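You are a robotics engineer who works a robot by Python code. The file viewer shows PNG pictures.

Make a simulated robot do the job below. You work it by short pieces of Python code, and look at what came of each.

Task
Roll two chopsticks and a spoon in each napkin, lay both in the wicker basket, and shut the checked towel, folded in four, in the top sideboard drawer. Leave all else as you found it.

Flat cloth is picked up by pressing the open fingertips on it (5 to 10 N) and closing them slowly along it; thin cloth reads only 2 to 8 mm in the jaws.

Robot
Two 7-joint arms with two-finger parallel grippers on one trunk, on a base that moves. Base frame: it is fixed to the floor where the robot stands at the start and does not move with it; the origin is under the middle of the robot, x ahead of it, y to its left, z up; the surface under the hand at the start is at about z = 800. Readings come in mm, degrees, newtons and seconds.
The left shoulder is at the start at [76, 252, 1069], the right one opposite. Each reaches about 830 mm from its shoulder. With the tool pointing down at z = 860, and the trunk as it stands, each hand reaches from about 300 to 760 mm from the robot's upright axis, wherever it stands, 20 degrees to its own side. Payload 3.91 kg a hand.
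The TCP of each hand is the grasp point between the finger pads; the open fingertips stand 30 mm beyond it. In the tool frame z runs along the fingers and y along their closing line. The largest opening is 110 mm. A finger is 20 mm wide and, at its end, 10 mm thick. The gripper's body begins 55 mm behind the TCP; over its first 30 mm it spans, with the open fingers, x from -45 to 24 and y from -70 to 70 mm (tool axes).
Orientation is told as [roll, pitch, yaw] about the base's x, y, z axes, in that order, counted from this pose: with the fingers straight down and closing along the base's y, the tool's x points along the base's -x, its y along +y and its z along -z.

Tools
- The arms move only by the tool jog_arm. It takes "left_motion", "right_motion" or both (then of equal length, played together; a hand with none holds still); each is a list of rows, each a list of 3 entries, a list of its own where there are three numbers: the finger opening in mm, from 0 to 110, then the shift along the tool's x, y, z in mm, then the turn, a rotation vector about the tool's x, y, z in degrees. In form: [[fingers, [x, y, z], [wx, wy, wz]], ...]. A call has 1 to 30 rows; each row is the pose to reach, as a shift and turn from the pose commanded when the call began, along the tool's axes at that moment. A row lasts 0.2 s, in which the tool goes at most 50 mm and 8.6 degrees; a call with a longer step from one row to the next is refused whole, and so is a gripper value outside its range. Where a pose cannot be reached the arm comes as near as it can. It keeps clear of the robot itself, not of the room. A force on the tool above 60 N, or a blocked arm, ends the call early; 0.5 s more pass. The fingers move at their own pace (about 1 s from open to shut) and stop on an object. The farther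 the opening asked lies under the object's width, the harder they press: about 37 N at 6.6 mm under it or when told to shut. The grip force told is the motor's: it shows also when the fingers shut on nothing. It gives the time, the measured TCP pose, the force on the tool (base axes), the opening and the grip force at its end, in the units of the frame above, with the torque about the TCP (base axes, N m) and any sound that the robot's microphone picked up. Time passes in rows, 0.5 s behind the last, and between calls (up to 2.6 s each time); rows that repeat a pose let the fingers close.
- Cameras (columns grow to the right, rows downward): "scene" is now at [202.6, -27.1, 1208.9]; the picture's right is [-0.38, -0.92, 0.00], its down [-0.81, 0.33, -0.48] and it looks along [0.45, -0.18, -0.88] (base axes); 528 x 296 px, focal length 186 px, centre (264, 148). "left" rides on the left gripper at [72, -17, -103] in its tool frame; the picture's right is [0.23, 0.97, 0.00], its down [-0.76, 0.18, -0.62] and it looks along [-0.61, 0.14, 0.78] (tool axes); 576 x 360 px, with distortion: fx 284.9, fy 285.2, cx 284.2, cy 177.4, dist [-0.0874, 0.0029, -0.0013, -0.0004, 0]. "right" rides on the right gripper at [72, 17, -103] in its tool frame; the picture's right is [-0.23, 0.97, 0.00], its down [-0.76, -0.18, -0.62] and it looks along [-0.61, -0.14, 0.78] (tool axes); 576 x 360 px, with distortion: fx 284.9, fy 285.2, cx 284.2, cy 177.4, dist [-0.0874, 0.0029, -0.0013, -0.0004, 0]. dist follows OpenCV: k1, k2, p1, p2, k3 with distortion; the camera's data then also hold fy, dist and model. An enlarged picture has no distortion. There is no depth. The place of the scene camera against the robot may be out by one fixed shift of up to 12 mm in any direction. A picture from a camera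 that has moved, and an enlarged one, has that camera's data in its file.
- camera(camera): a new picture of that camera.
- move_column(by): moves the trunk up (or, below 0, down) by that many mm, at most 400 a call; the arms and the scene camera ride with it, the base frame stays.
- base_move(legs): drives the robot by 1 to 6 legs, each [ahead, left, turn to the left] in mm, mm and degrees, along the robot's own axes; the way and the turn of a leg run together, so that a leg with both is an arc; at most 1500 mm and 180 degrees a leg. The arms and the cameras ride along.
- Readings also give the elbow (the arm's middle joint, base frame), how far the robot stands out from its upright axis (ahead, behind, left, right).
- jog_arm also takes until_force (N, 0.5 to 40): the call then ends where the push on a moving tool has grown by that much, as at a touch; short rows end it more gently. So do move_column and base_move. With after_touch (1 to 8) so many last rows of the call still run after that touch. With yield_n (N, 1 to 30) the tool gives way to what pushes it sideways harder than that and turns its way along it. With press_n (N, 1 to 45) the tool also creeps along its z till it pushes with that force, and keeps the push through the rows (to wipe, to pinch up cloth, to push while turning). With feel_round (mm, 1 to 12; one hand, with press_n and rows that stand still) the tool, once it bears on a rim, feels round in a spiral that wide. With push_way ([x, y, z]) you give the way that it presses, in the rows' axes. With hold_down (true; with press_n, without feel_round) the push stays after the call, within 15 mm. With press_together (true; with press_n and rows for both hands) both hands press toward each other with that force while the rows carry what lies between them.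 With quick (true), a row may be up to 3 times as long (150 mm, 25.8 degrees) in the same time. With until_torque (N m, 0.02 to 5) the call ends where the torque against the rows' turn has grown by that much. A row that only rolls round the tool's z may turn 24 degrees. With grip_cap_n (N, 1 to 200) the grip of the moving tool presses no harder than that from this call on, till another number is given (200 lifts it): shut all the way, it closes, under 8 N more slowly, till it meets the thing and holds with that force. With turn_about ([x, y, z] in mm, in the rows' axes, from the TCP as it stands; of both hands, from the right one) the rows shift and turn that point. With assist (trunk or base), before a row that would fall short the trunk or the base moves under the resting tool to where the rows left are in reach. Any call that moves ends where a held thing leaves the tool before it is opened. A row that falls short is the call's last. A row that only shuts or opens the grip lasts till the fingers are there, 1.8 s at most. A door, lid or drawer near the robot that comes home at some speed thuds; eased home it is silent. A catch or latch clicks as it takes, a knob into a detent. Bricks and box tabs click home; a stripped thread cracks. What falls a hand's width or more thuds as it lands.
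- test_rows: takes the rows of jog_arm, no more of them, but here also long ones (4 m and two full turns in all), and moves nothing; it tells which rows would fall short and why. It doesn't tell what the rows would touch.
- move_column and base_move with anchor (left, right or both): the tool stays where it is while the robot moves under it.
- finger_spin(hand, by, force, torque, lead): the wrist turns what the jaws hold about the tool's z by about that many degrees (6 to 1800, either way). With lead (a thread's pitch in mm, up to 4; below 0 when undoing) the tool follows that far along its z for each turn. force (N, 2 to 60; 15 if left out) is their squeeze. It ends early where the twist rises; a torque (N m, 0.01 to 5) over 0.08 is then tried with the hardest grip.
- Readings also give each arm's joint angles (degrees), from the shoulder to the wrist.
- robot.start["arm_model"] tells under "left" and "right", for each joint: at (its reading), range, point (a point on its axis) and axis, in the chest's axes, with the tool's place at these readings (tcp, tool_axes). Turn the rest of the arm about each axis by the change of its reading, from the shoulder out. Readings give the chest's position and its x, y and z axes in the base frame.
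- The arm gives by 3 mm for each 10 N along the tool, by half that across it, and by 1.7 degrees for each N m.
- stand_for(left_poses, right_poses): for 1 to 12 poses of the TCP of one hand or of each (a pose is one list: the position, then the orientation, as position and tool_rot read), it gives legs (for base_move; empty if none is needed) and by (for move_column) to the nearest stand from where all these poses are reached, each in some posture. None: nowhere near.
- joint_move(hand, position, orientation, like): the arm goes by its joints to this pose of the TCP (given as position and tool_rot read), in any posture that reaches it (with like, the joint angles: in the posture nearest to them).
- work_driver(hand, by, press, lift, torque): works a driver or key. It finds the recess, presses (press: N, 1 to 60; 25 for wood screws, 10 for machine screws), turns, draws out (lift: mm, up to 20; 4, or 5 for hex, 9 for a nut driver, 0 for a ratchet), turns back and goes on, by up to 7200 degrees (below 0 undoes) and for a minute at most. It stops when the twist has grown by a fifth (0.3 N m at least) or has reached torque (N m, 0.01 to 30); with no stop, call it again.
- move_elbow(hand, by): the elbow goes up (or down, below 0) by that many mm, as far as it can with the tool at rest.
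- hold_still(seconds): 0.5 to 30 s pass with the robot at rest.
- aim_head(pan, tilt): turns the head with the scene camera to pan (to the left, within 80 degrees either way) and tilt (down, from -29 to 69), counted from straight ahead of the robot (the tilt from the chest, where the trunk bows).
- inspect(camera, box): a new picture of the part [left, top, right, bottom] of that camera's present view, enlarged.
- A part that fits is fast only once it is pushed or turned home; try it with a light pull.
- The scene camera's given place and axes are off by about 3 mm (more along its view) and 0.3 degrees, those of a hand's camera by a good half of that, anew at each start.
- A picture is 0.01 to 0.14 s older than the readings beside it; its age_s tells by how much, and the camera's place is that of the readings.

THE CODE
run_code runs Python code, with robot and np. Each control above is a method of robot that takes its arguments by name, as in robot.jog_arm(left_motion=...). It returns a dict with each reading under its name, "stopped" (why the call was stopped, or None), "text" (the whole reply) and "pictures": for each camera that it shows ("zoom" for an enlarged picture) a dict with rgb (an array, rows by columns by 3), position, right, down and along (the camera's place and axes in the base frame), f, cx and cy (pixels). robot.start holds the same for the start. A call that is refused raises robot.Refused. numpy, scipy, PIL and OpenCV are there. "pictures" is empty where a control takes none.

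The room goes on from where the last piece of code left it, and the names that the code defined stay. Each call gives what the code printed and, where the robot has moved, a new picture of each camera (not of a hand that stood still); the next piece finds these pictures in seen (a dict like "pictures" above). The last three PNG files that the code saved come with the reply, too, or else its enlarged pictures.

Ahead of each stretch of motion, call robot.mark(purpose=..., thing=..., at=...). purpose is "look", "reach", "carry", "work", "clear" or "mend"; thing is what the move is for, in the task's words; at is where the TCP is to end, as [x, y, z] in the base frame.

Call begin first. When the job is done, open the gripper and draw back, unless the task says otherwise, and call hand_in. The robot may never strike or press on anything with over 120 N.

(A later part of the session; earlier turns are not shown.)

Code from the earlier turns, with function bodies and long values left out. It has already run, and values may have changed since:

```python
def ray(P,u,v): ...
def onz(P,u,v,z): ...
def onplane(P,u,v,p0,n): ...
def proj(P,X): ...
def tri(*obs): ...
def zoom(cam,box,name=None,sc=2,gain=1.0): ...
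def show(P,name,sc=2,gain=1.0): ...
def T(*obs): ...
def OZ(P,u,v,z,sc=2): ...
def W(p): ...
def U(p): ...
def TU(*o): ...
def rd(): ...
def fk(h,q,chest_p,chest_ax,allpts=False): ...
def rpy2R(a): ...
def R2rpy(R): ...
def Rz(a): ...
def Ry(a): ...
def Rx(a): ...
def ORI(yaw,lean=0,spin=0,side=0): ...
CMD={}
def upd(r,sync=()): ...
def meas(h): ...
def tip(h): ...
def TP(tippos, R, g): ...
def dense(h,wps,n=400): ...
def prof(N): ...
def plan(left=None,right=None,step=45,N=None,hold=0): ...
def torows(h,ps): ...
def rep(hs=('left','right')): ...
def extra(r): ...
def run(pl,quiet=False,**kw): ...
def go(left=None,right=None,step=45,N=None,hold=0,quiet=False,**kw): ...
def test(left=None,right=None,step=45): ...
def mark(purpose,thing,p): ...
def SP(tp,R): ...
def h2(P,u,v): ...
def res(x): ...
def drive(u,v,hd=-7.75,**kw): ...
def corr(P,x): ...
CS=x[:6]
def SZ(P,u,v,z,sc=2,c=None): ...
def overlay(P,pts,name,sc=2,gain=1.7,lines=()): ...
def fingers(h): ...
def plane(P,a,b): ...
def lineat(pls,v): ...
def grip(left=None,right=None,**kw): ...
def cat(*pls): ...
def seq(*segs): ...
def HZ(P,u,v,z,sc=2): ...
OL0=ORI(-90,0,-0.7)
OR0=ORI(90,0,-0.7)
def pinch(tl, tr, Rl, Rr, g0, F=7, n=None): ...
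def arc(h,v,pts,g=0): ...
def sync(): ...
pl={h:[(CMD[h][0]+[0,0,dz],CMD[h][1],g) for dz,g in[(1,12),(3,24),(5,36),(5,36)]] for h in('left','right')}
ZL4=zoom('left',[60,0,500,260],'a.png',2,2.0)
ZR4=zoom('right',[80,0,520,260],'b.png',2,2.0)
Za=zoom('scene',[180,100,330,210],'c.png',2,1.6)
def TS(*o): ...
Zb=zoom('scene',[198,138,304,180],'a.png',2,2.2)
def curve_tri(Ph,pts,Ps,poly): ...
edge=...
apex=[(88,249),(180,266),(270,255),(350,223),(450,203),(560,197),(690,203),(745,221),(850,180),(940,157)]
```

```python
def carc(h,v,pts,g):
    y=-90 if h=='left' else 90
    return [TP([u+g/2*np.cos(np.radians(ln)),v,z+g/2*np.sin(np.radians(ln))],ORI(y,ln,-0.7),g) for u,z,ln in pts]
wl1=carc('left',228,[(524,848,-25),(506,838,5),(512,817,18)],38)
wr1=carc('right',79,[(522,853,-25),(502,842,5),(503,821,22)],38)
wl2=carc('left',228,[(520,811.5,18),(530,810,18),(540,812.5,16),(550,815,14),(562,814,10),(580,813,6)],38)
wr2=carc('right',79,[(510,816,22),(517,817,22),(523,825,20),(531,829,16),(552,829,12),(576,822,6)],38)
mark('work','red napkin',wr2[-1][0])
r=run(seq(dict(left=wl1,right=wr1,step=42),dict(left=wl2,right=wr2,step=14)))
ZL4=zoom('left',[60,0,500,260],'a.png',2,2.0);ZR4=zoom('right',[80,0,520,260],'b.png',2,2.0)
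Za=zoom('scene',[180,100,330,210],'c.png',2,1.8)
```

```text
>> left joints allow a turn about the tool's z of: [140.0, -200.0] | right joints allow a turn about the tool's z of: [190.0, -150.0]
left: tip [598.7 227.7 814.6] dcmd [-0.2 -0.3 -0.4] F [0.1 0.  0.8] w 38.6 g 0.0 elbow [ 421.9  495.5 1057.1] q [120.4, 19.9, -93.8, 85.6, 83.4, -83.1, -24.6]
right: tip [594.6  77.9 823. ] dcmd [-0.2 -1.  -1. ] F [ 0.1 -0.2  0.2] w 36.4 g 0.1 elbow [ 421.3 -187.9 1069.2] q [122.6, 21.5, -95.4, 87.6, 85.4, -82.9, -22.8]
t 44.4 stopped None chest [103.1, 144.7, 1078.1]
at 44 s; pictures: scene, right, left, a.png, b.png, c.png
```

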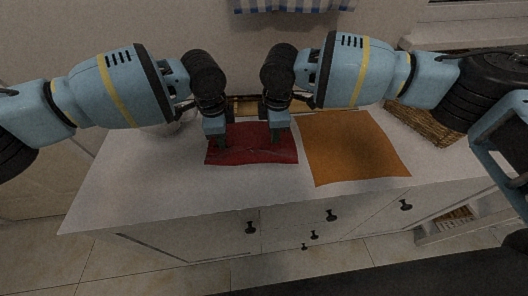

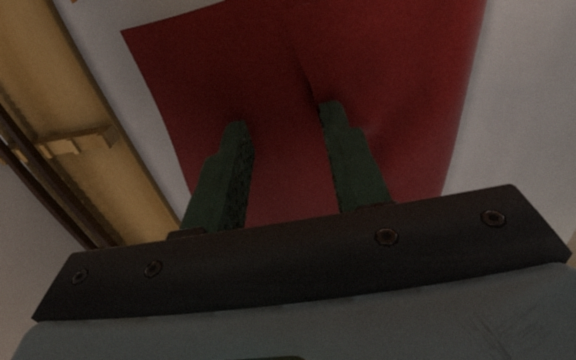

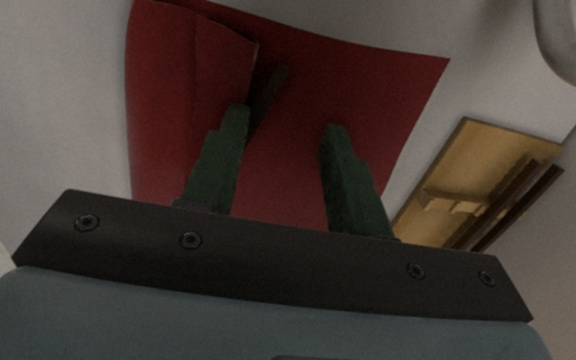

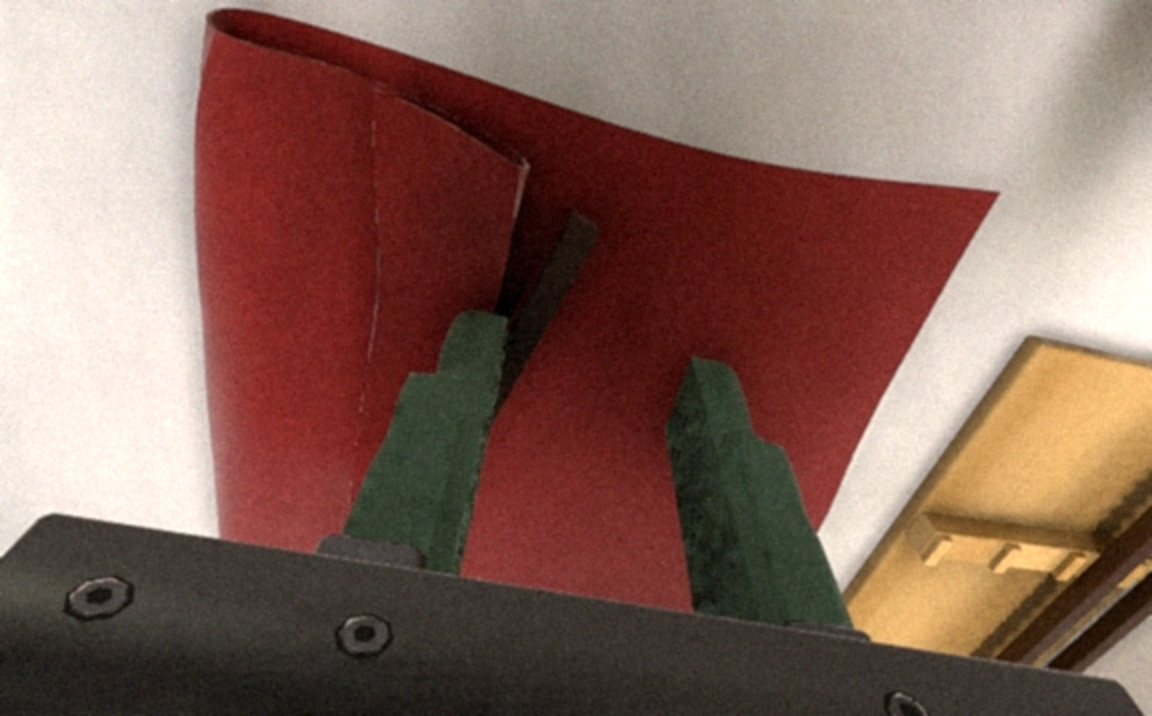

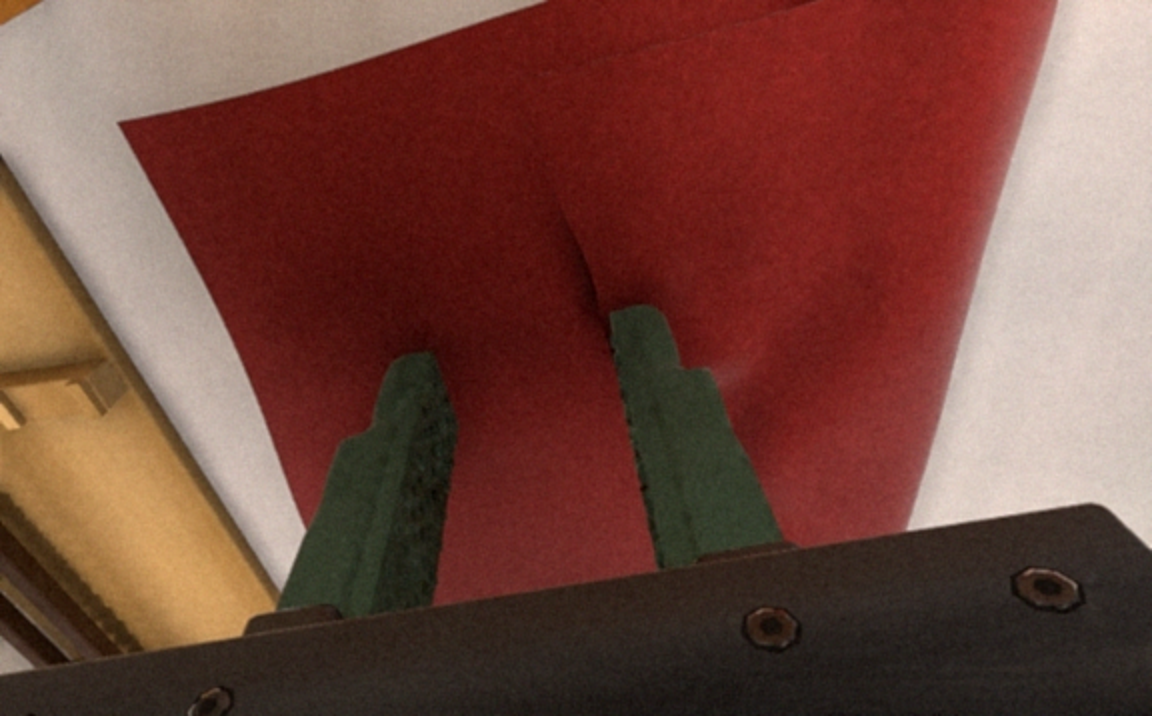

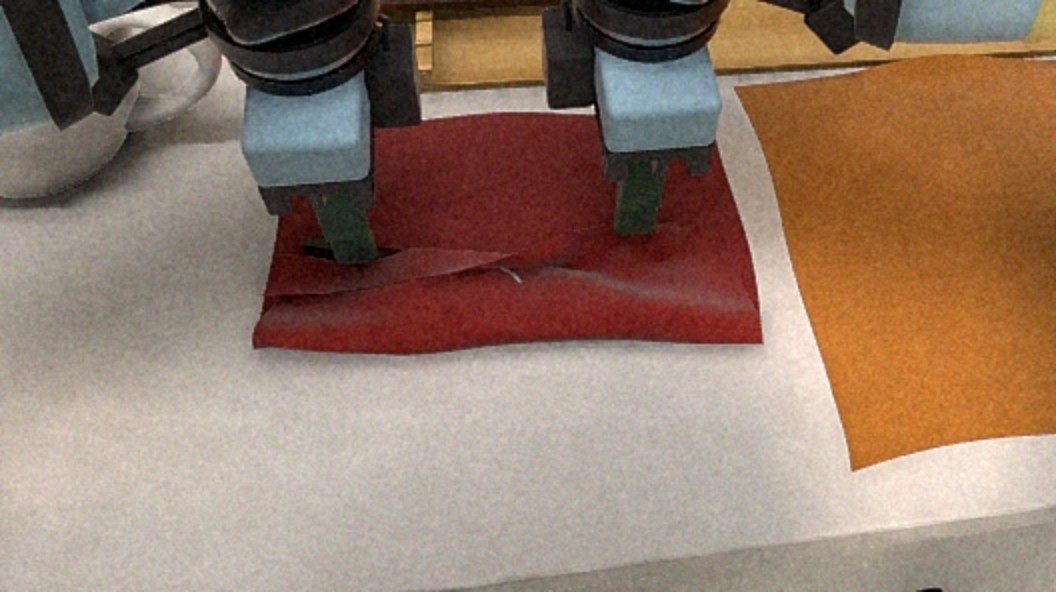

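```python
Zb=zoom('scene',[198,132,304,174],'a.png',2,2.4)
Zc=zoom('left',[110,0,330,140],'b.png',2,2.4);Zd=zoom('right',[270,0,510,200],'c.png',2,2.4)
print('L fold',TS((ZL4,210,14),(Za,254,347)),'apex',HZ(ZL4,527,165,810),'free corner',HZ(ZL4,374,84,812),'butt',HZ(ZL4,580,215,808),HZ(ZL4,510,370,808))
print('fold line',[SZ(Za,u,v,804) for u,v in[(254,347),(400,354),(500,347),(620,341),(762,343)]])
print('far corners',HZ(ZL4,1000,192,801),HZ(ZR4,118,122,801),'far edge',HZ(ZL4,880,400,801),HZ(ZL4,820,530,801),HZ(ZR4,215,295,801),HZ(ZR4,255,400,801),HZ(ZR4,305,530,801),SZ(Za,500,112,801))
print('right hem',HZ(ZR4,535,72,803),HZ(ZR4,580,250,805))
```

```text
L fold (array([524.9, 280.1, 809.4]), [1.0, 1.0]) apex [578.1 266.7 810. ] free corner [550.8 274.9 812. ] butt [590.1 259.  808. ] [581.3 222.  808. ]
fold line [array([528.1, 282.6, 804. ]), array([514.2, 209.4, 804. ]), array([511.6, 159. , 804. ]), array([507.1,  98.1, 804. ]), array([496.3,  26.5, 804. ])]
far corners [680.9 278.4 801. ] [673.   11.6 801. ] far edge [680.4 224.2 801. ] [684.9 176.6 801. ] [672.6  51.8 801. ] [677.8  82.4 801. ] [685.9 131.6 801. ] [683.9 143.8 801. ]
right hem [582.1  22.6 803. ] [579.8  57.7 805. ]
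at 44 s; pictures: a.png, b.png, c.png
```

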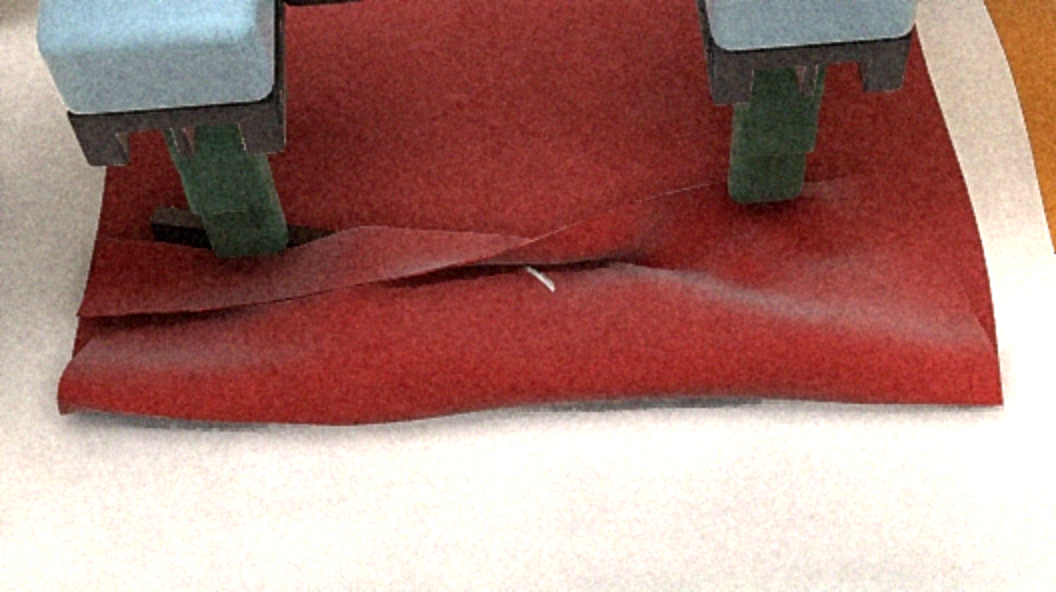

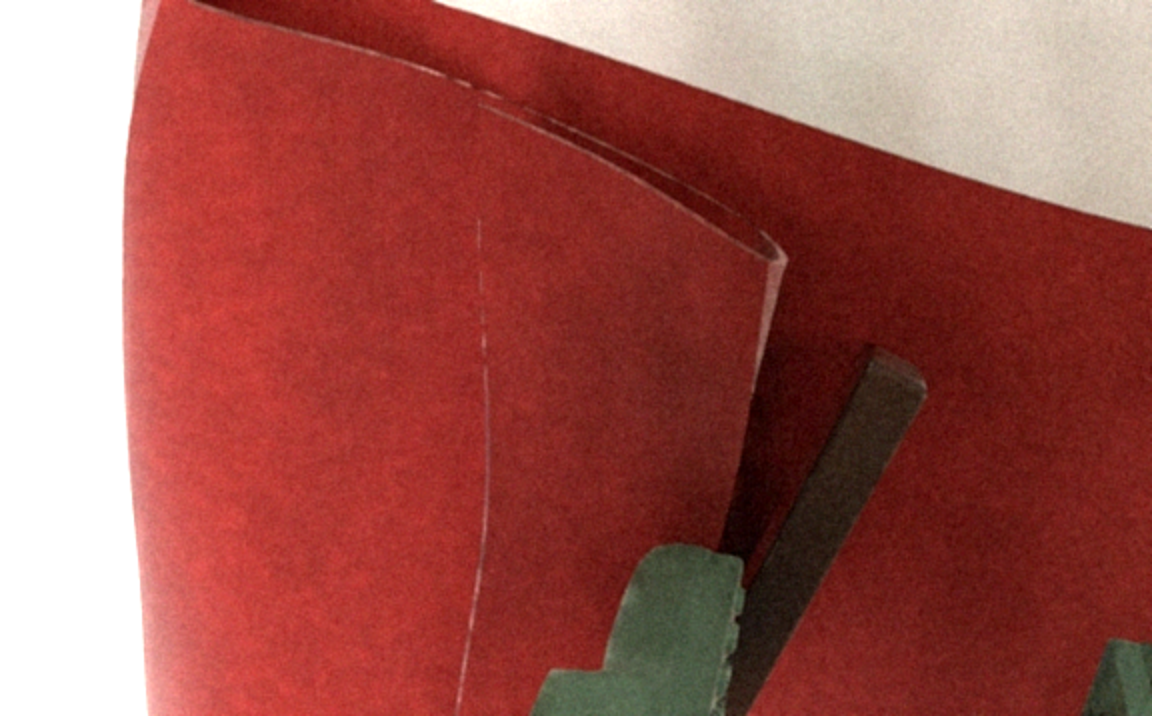

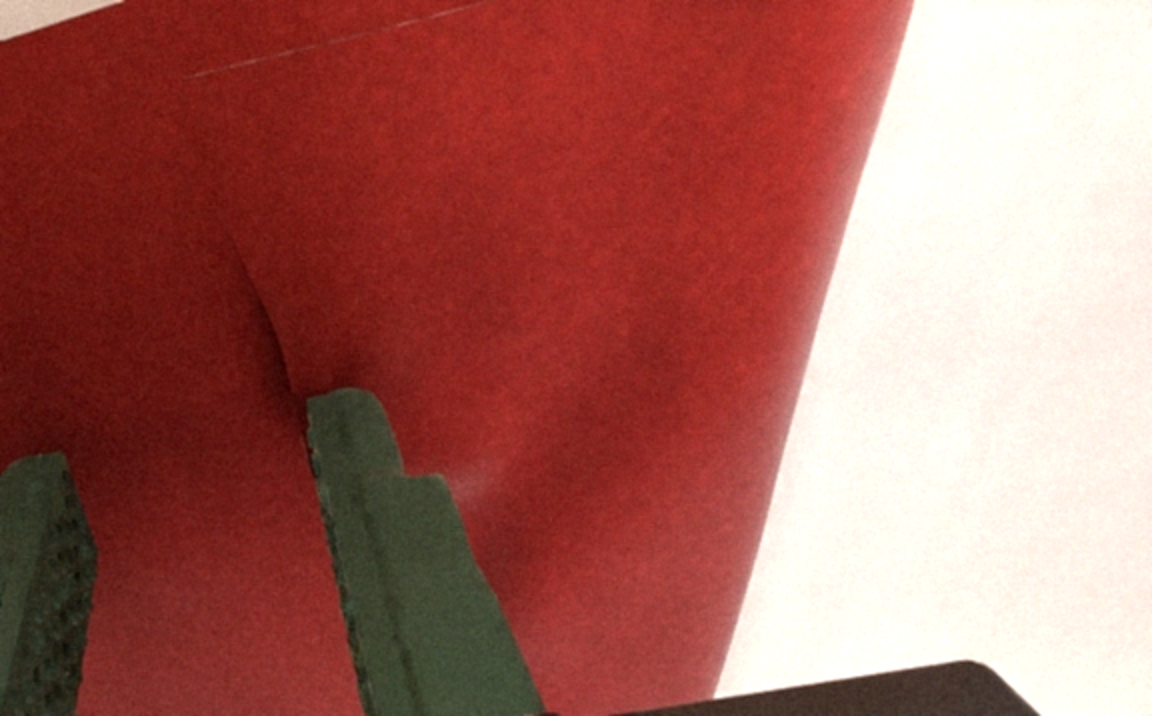

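```python
edge=[(78,316),(180,310),(280,298),(380,280),(450,267),(530,241),(600,212),(710,184)]
for o in curve_tri(Zc,[(480,104),(480,230),(487,450),(480,590),(459,710)],Zb,edge):print('L',o)
for o in curve_tri(ZL4,[(358,410),(351,500)],Zb,edge):print('L',o)
for z in (814,820,826): print(z,[SZ(Zb,u,v,z) for u,v in [(380,280),(450,267),(530,241),(540,280),(360,226),(620,263)]])
print('handle end',TS((Zd,455,490),(Zb,770,203)))
Ze=zoom('left',[130,100,260,215],'a.png',2,2.6)
```

```text
L (array([551.3, 274.7, 814.7]), 0.1)
L (array([551.3, 264.9, 814. ]), 0.1)
L (array([552.1, 243.9, 811.8]), 0.0)
L (array([551.7, 228.8, 812.5]), 0.0)
L (array([550.2, 215.5, 815.4]), 0.1)
L (array([549.2, 212.5, 817.3]), 0.1)
L (array([548.3, 189.5, 821.2]), 0.0)
814 [array([553.4, 193.2, 814. ]), array([555.3, 173.3, 814. ]), array([561.6, 149.9, 814. ]), array([547.4, 148.5, 814. ]), array([573.5, 198. , 814. ]), array([550.4, 125.4, 814. ])]
820 [array([548.8, 192.7, 820. ]), array([550.8, 173.1, 820. ]), array([556.9, 150.1, 820. ]), array([542.9, 148.6, 820. ]), array([568.8, 197.4, 820. ]), array([545.9, 125.9, 820. ])]
826 [array([544.3, 192.1, 826. ]), array([546.2, 172.9, 826. ]), array([552.3, 150.2, 826. ]), array([538.5, 148.8, 826. ]), array([563.9, 196.9, 826. ]), array([541.4, 126.4, 826. ])]
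handle end (array([554.4,  82. , 828.9]), [0.3, 0.3])
at 44 s; pictures: a.png
```

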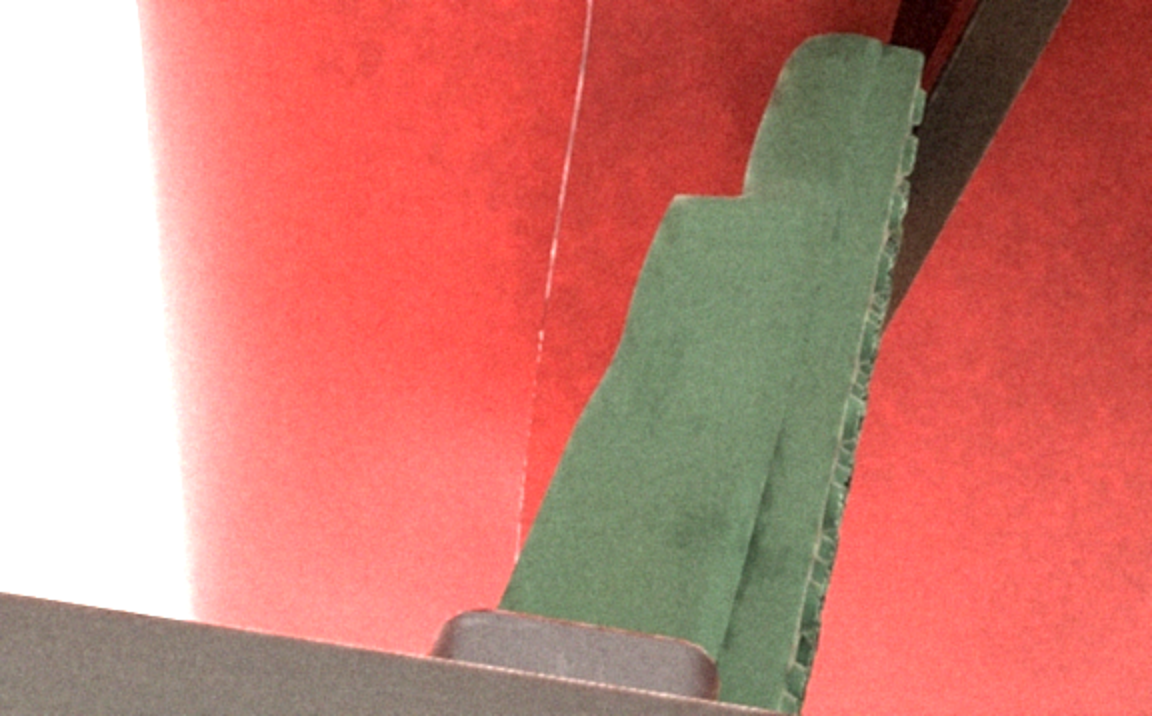

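```python
def carc3(h,pts,g):
    y=-90 if h=='left' else 90
    return [TP([u+g/2*np.cos(np.radians(ln)),v,z+g/2*np.sin(np.radians(ln))],ORI(y,ln,-0.7),g) for u,v,z,ln in pts]
wl1=carc3('left',[(572,222,838,12),(540,185,842,20),(529,171,827,22)],38)
wl2=carc3('left',[(538,171,822,22),(548,172,822,22),(556,178,824,20),(564,192,825,16),(574,211,824,12),(588,234,821,8),(606,252,818,4)],38)
wr1=[TP([615,55,842],ORI(90,3,-0.7),35),TP([648,36,835],OR0,35)]
mark('mend','red napkin',wl2[-1][0])
r=go(wl1,wr1,step=40,quiet=True)
r=go(wl2,step=14)
ZL4=zoom('left',[60,0,500,260],'a.png',2,2.0);ZR4=zoom('right',[80,0,520,260],'b.png',2,2.0)
Zb=zoom('scene',[198,122,304,174],'c.png',2,2.4)
```

```text
>> left joints allow a turn about the tool's z of: [180.0, -190.0] | right joints allow a turn about the tool's z of: [210.0, -130.0]
  >> left joints allow a turn about the tool's z of: [140.0, -200.0]
left: tip [624.8 252.5 818.8] dcmd [-0.   0.4 -0.6] F [ 0.  -0.2  0.5] w 38.6 g 0.0 elbow [ 422.   495.5 1058.9] q [120.5, 20.0, -93.2, 78.0, 86.2, -84.3, -32.6]
t 48.0 stopped None chest [103.1, 144.8, 1078.7]
at 48 s; pictures: scene, right, left, a.png, b.png, c.png
```

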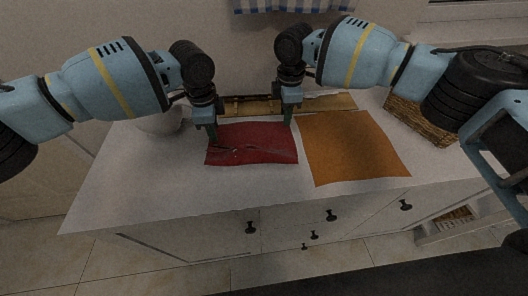

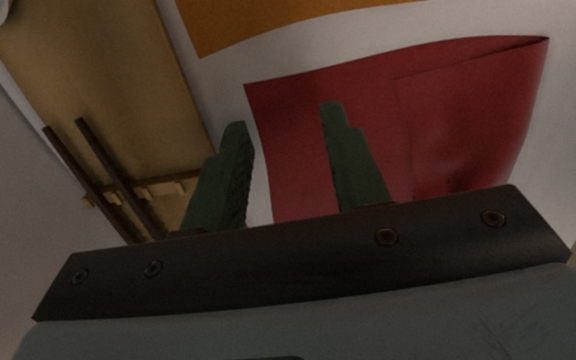

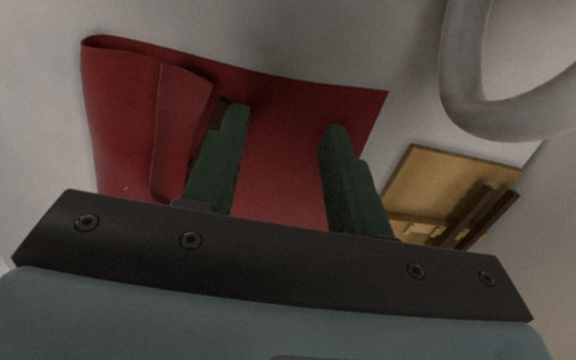

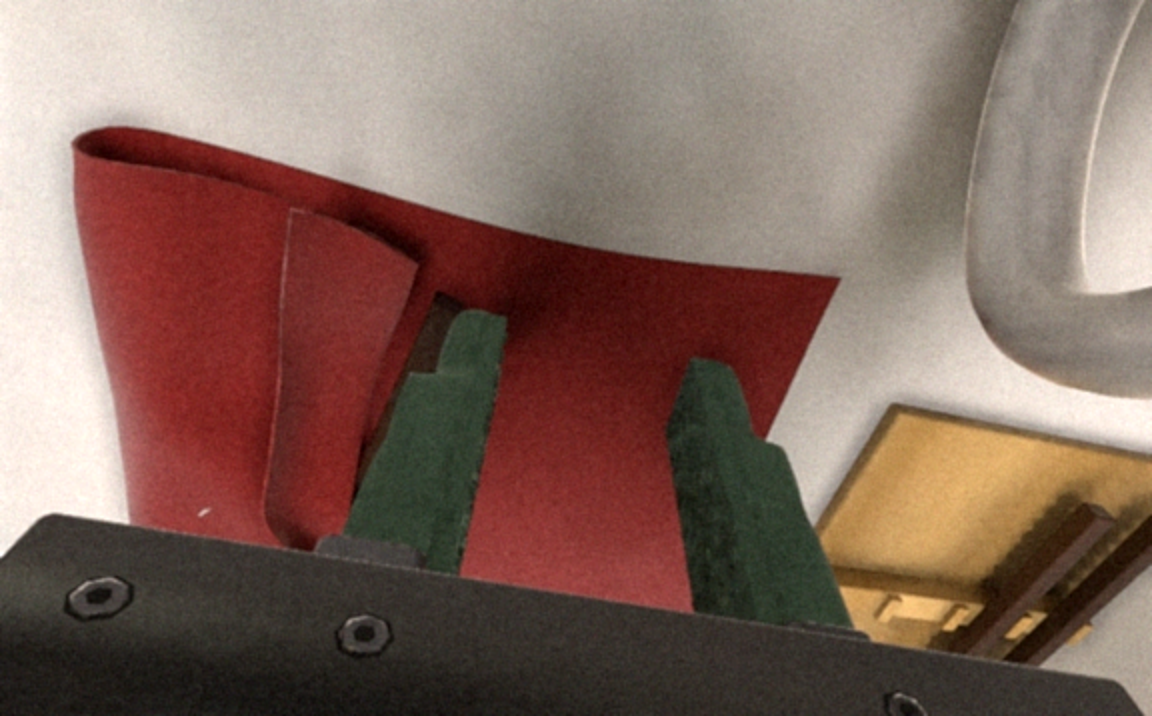

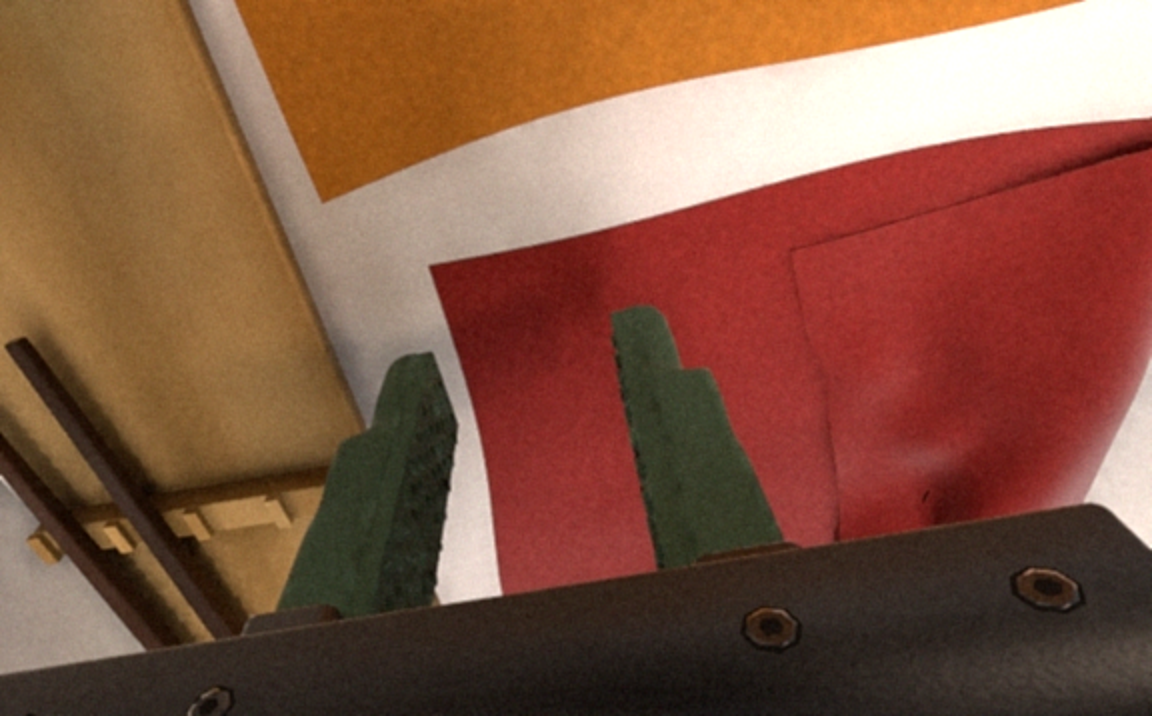

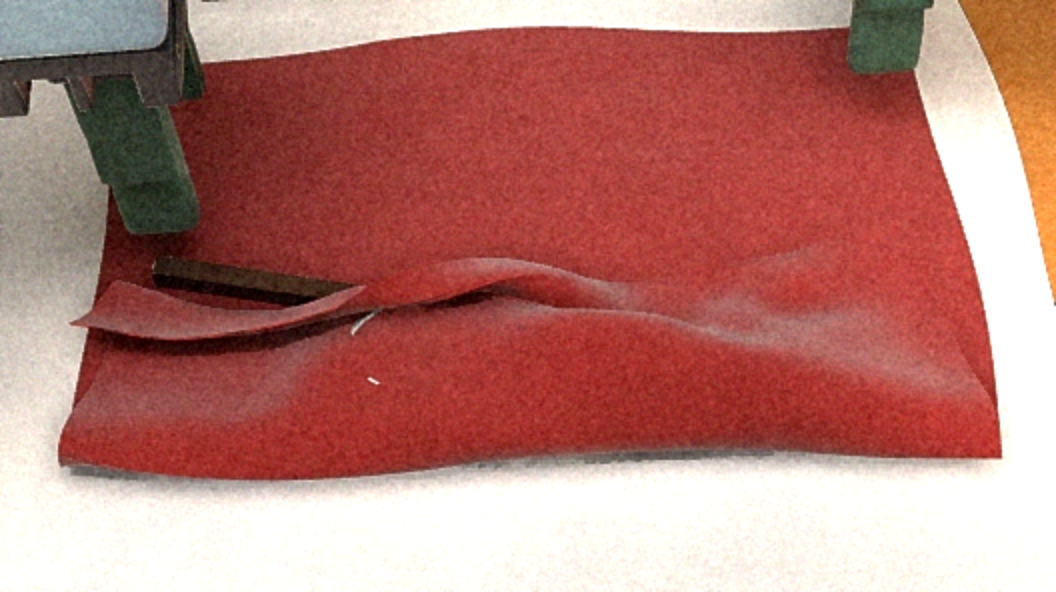

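```python
edge=[(70,323),(110,333),(170,339),(240,333),(300,317),(365,286)]
for o in curve_tri(ZL4,[(290,209),(285,280),(279,380),(270,460),(264,510)],Zb,edge):print('L',o)
apex=[(115,281),(160,293),(215,306),(270,308),(320,298)]
for o in curve_tri(ZL4,[(418,263),(392,330),(372,400),(357,470)],Zb,apex):print('A',o)
print('teapot handle',TU((ZL4,1085,294),(Zb,1,1))[0]*0)
print(HZ(ZL4,442,295,808))
```

```text
L (array([562.3, 276.1, 819.5]), 0.0)
L (array([559.4, 260.1, 815.4]), 0.0)
L (array([556.7, 236.2, 815.4]), 0.0)
L (array([555.1, 217.7, 821.1]), 0.0)
L (array([554.6, 207. , 826.7]), 0.1)
A (array([584.4, 265.6, 808. ]), 0.0)
A (array([579. , 246.7, 803.5]), 0.0)
A (array([574.7, 226. , 802.6]), 0.0)
A (array([571.9, 209.6, 809.6]), 1.1)
teapot handle [0. 0. 0.]
[590.  259.4 808. ]
at 48 s; pictures: none, as the robot has not moved
```

```python
wl1=carc3('left',[(596,250,838,10),(556,244,842,18),(543,242,822,22)],38)
wl2=carc3('left',[(548,242,812.5,22),(558,243,810.5,22),(567,245,815,20),(577,247,818,16),(592,248,816.5,10),(608,246,813,4),(622,236,822,0)],38)
mark('mend','red napkin',wl2[-1][0])
r=run(seq(dict(left=wl1,step=40),dict(left=wl2,step=14)))
ZL4=zoom('left',[60,0,500,260],'a.png',2,2.0)
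Zb=zoom('scene',[198,122,304,174],'c.png',2,2.4)
```

```text
>> left joints allow a turn about the tool's z of: [130.0, -210.0]
left: tip [640.9 236.  821.7] dcmd [-0.2 -0.1 -0.3] F [ 0.1 -0.2  0.4] w 38.6 g 0.0 elbow [ 429.9  460.  1059.9] q [121.2, 13.7, -93.3, 66.2, 90.5, -86.7, -38.4]
t 51.3 stopped None chest [103.5, 144.8, 1077.0]
at 51 s; pictures: scene, left, a.png, c.png
```

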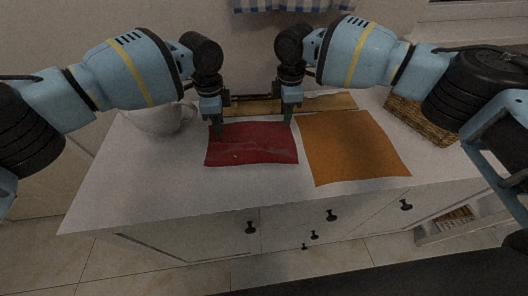

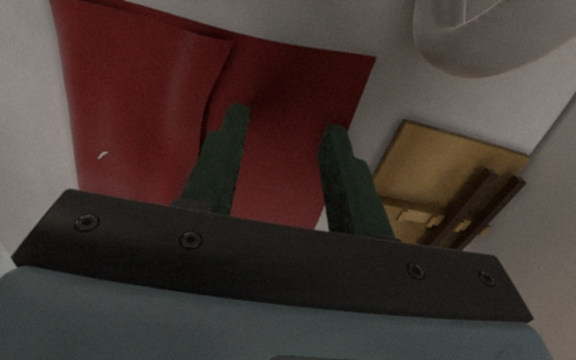

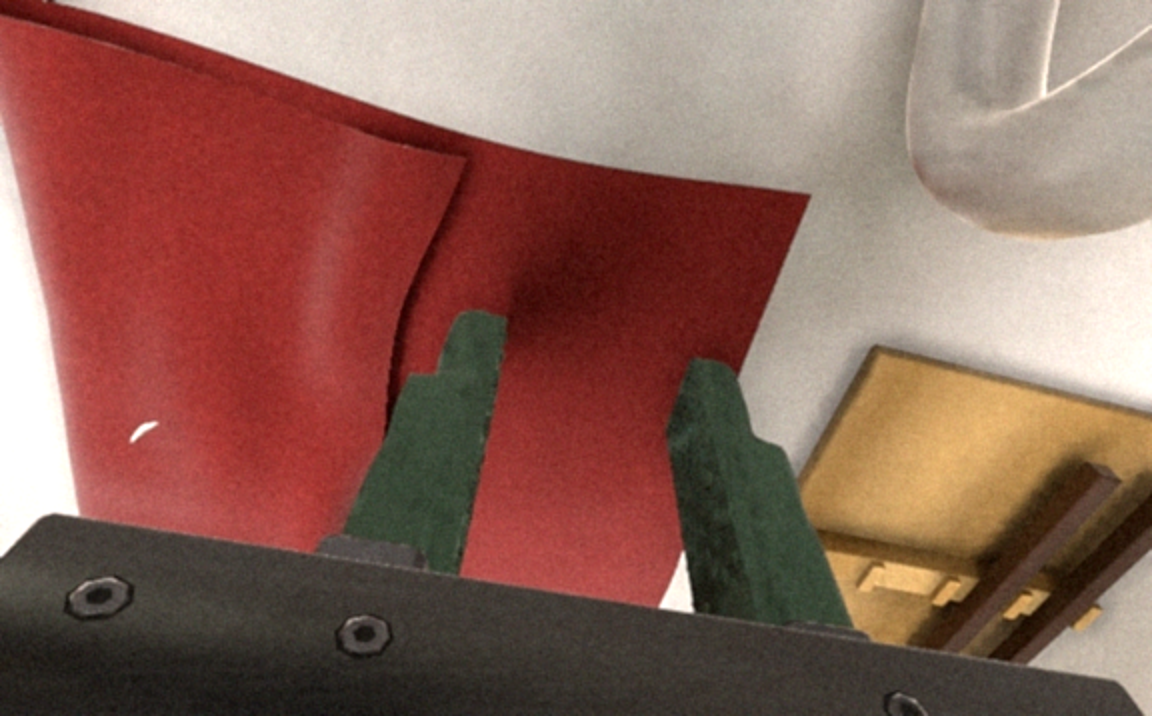

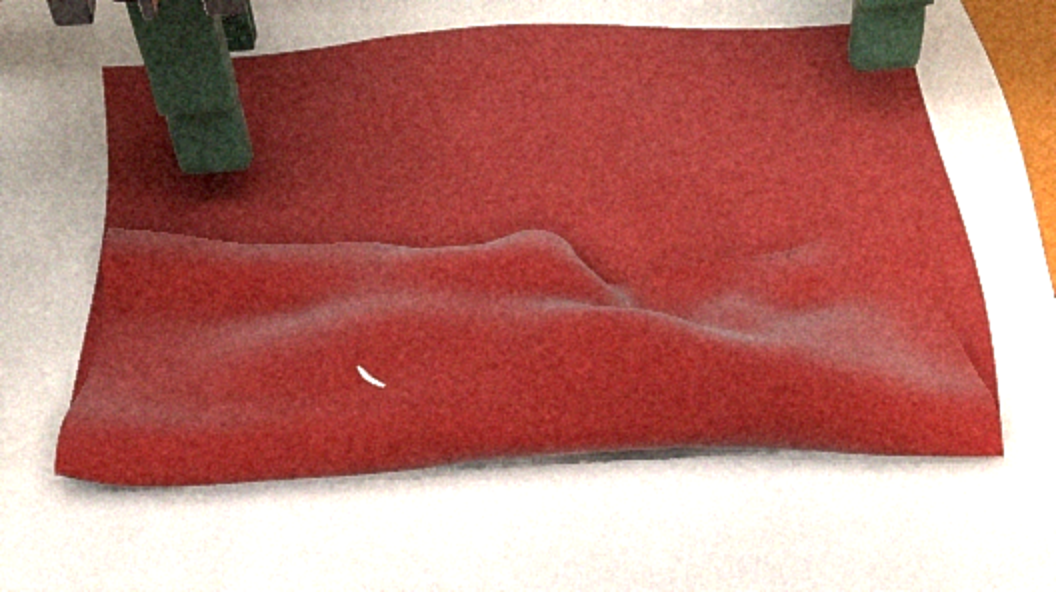

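```python
mark('reach','red napkin',TP([652,78,802],OR0,35)[0])
r=go([TP([652,229,813],OL0,35),TP([655,228,805],OL0,35)],[TP([651,70,820],OR0,35),TP([652,78,805],OR0,35)],step=30,quiet=True)
mark('work','red napkin',TP([652,78,801],OR0,0)[0])
r=pinch([655,228,802],[652,78,802],OL0,OR0,35)
ZL4=zoom('left',[60,0,500,260],'a.png',2,2.0);ZR4=zoom('right',[80,0,520,260],'b.png',2,2.0)
Zb=zoom('scene',[198,118,304,170],'c.png',2,2.2)
```

```text
>> left joints allow a turn about the tool's z of: [130.0, -210.0] | right joints allow a turn about the tool's z of: [210.0, -130.0]
  >> left joints allow a turn about the tool's z of: [130.0, -210.0] | right joints allow a turn about the tool's z of: [210.0, -130.0]
left: tip [655. 228. 801.] dcmd [0. 0. 0.] F [0.6 0.3 6.7] w 1.7 g 37.2 elbow [ 431.9  438.4 1047.1] q [118.8, 9.9, -93.4, 58.8, 89.2, -85.1, -41.7]
right: tip [651.1  77.6 808.2] dcmd [0. 0. 0.] F [-0.2  0.5  6.9] w 2.0 g 36.7 elbow [ 431.4 -136.2 1053.9] q [120.0, 12.3, -94.2, 61.7, 90.6, -85.3, -39.8]
t 56.7 stopped None chest [102.4, 145.0, 1078.1]
at 57 s; pictures: scene, right, left, a.png, b.png, c.png
```

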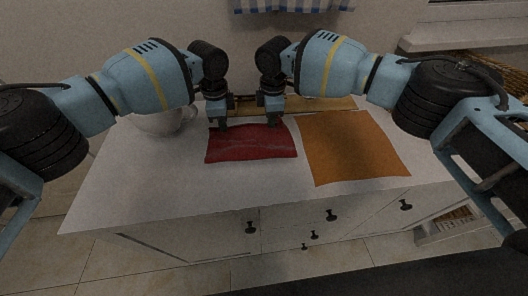

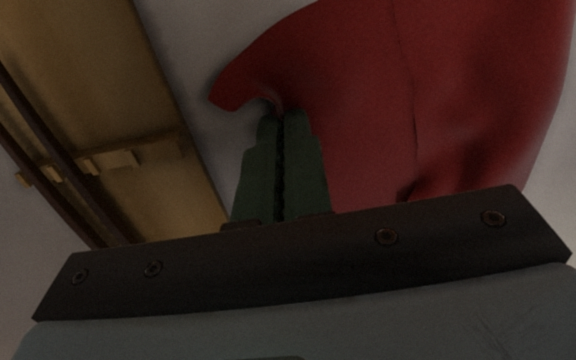

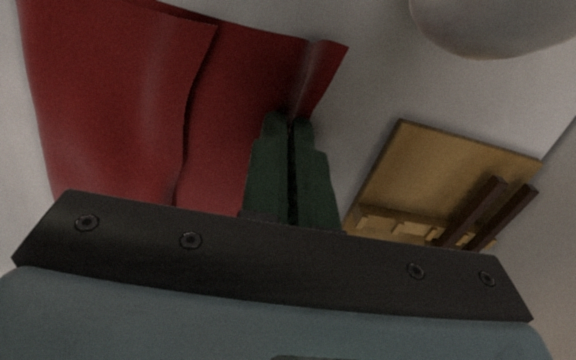

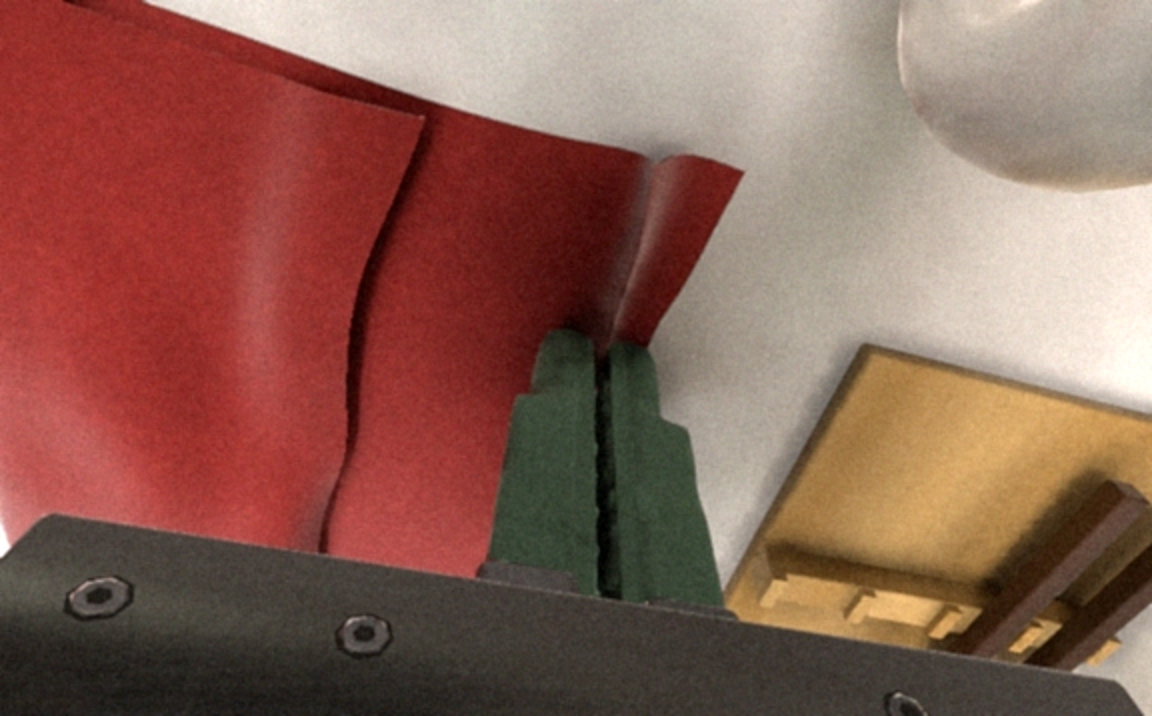

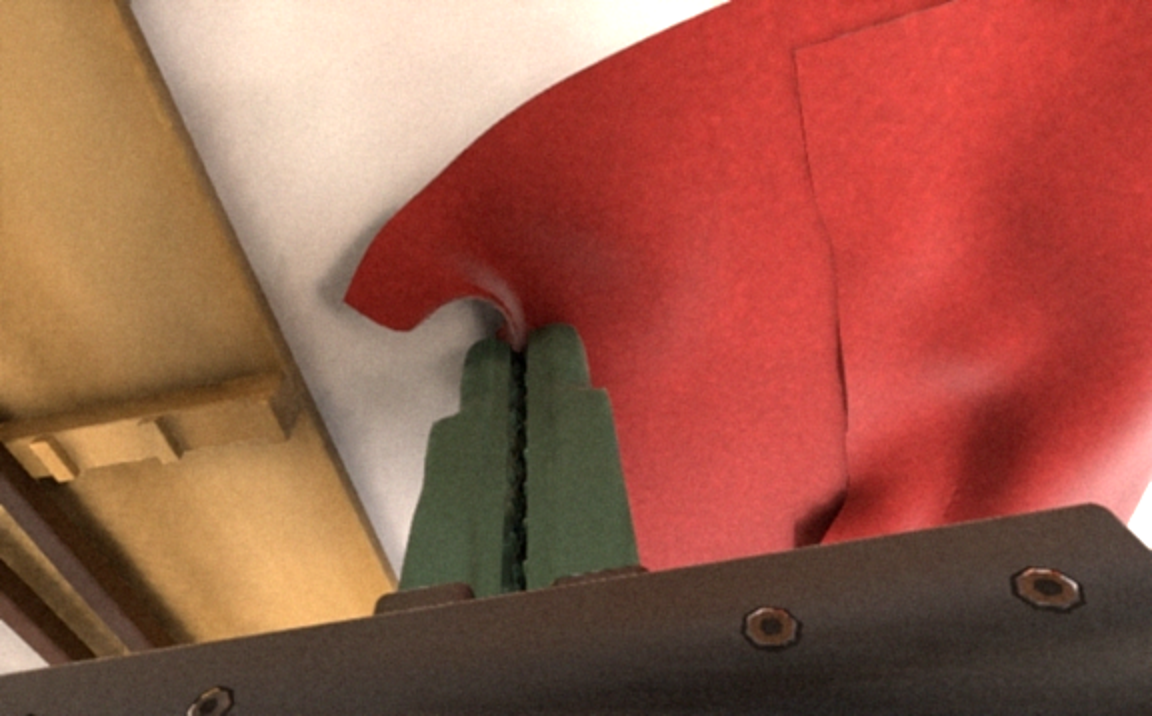

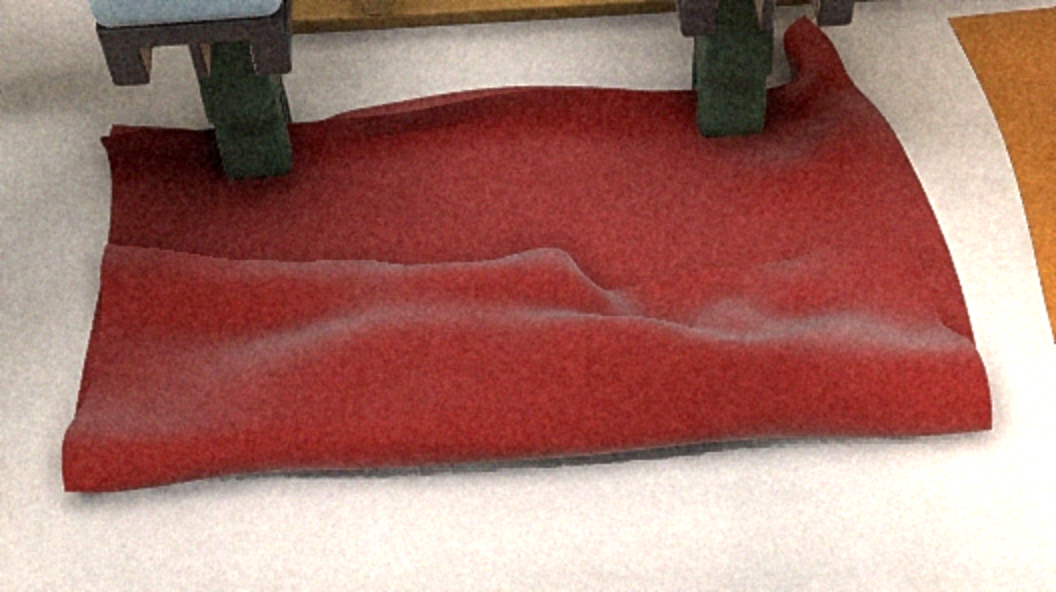

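```python
print('fold line',[SZ(Zb,u,v,805) for u,v in[(64,490),(200,477),(350,468),(550,452),(780,436),(991,428)]],'inner hem',[SZ(Zb,u,v,806) for u,v in[(107,243),(300,262),(560,250),(820,258)]])
for h in('left','right'): CMD[h][0]=CMD[h][0]-[0,0,2.8]
wl=arc('left',228,[(647,828,4),(622,850,12),(587,857,21),(551,846,30),(529,828,37),(519,816,40)])
wr=arc('right',78,[(641,837,4),(612,862,12),(573,870,21),(537,855,30),(515,832,37),(506,817,40)])
r=test(wl,wr,step=24)
if 'short' not in r['text']:
    mark('work','red napkin',wr[-1][0]);r=go(wl,wr,step=24)
    ZL4=zoom('left',[60,0,500,260],'a.png',2,2.0);ZR4=zoom('right',[80,0,520,260],'b.png',2,2.0)
    Zb=zoom('scene',[198,128,304,180],'c.png',2,2.2)
```

```text
fold line [array([529.8, 281.7, 805. ]), array([529.2, 244.8, 805. ]), array([526.7, 203.7, 805. ]), array([524.8, 148.3, 805. ]), array([521.6,  83.8, 805. ]), array([516.4,  24.3, 805. ])] inner hem [array([617.8, 273.7, 806. ]), array([602.6, 215.9, 806. ]), array([597., 138., 806.]), array([583.6,  60.5, 806. ])]
12 rows: every row is in reach
  >> left joints allow a turn about the tool's z of: [230.0, -240.0] | right joints allow a turn about the tool's z of: [240.0, -230.0]
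left: tip [518.7 228.6 815. ] dcmd [-0.2  0.6 -0.9] F [0.8 0.  2.7] w 1.7 g 37.1 elbow [ 410.2  530.2 1054.1] q [121.0, 26.0, -105.4, 126.7, 40.8, -87.5, 16.1]
right: tip [506.2  77.7 816.8] dcmd [ 0.3 -0.1 -0.2] F [-0.3  0.1 -0.4] w 2.0 g 36.4 elbow [ 411.8 -214.4 1063.8] q [123.1, 26.1, -107.6, 129.5, 41.6, -89.2, 20.6]
t 59.6 stopped None chest [103.3, 145.0, 1077.6]
at 60 s; pictures: scene, right, left, a.png, b.png, c.png
```

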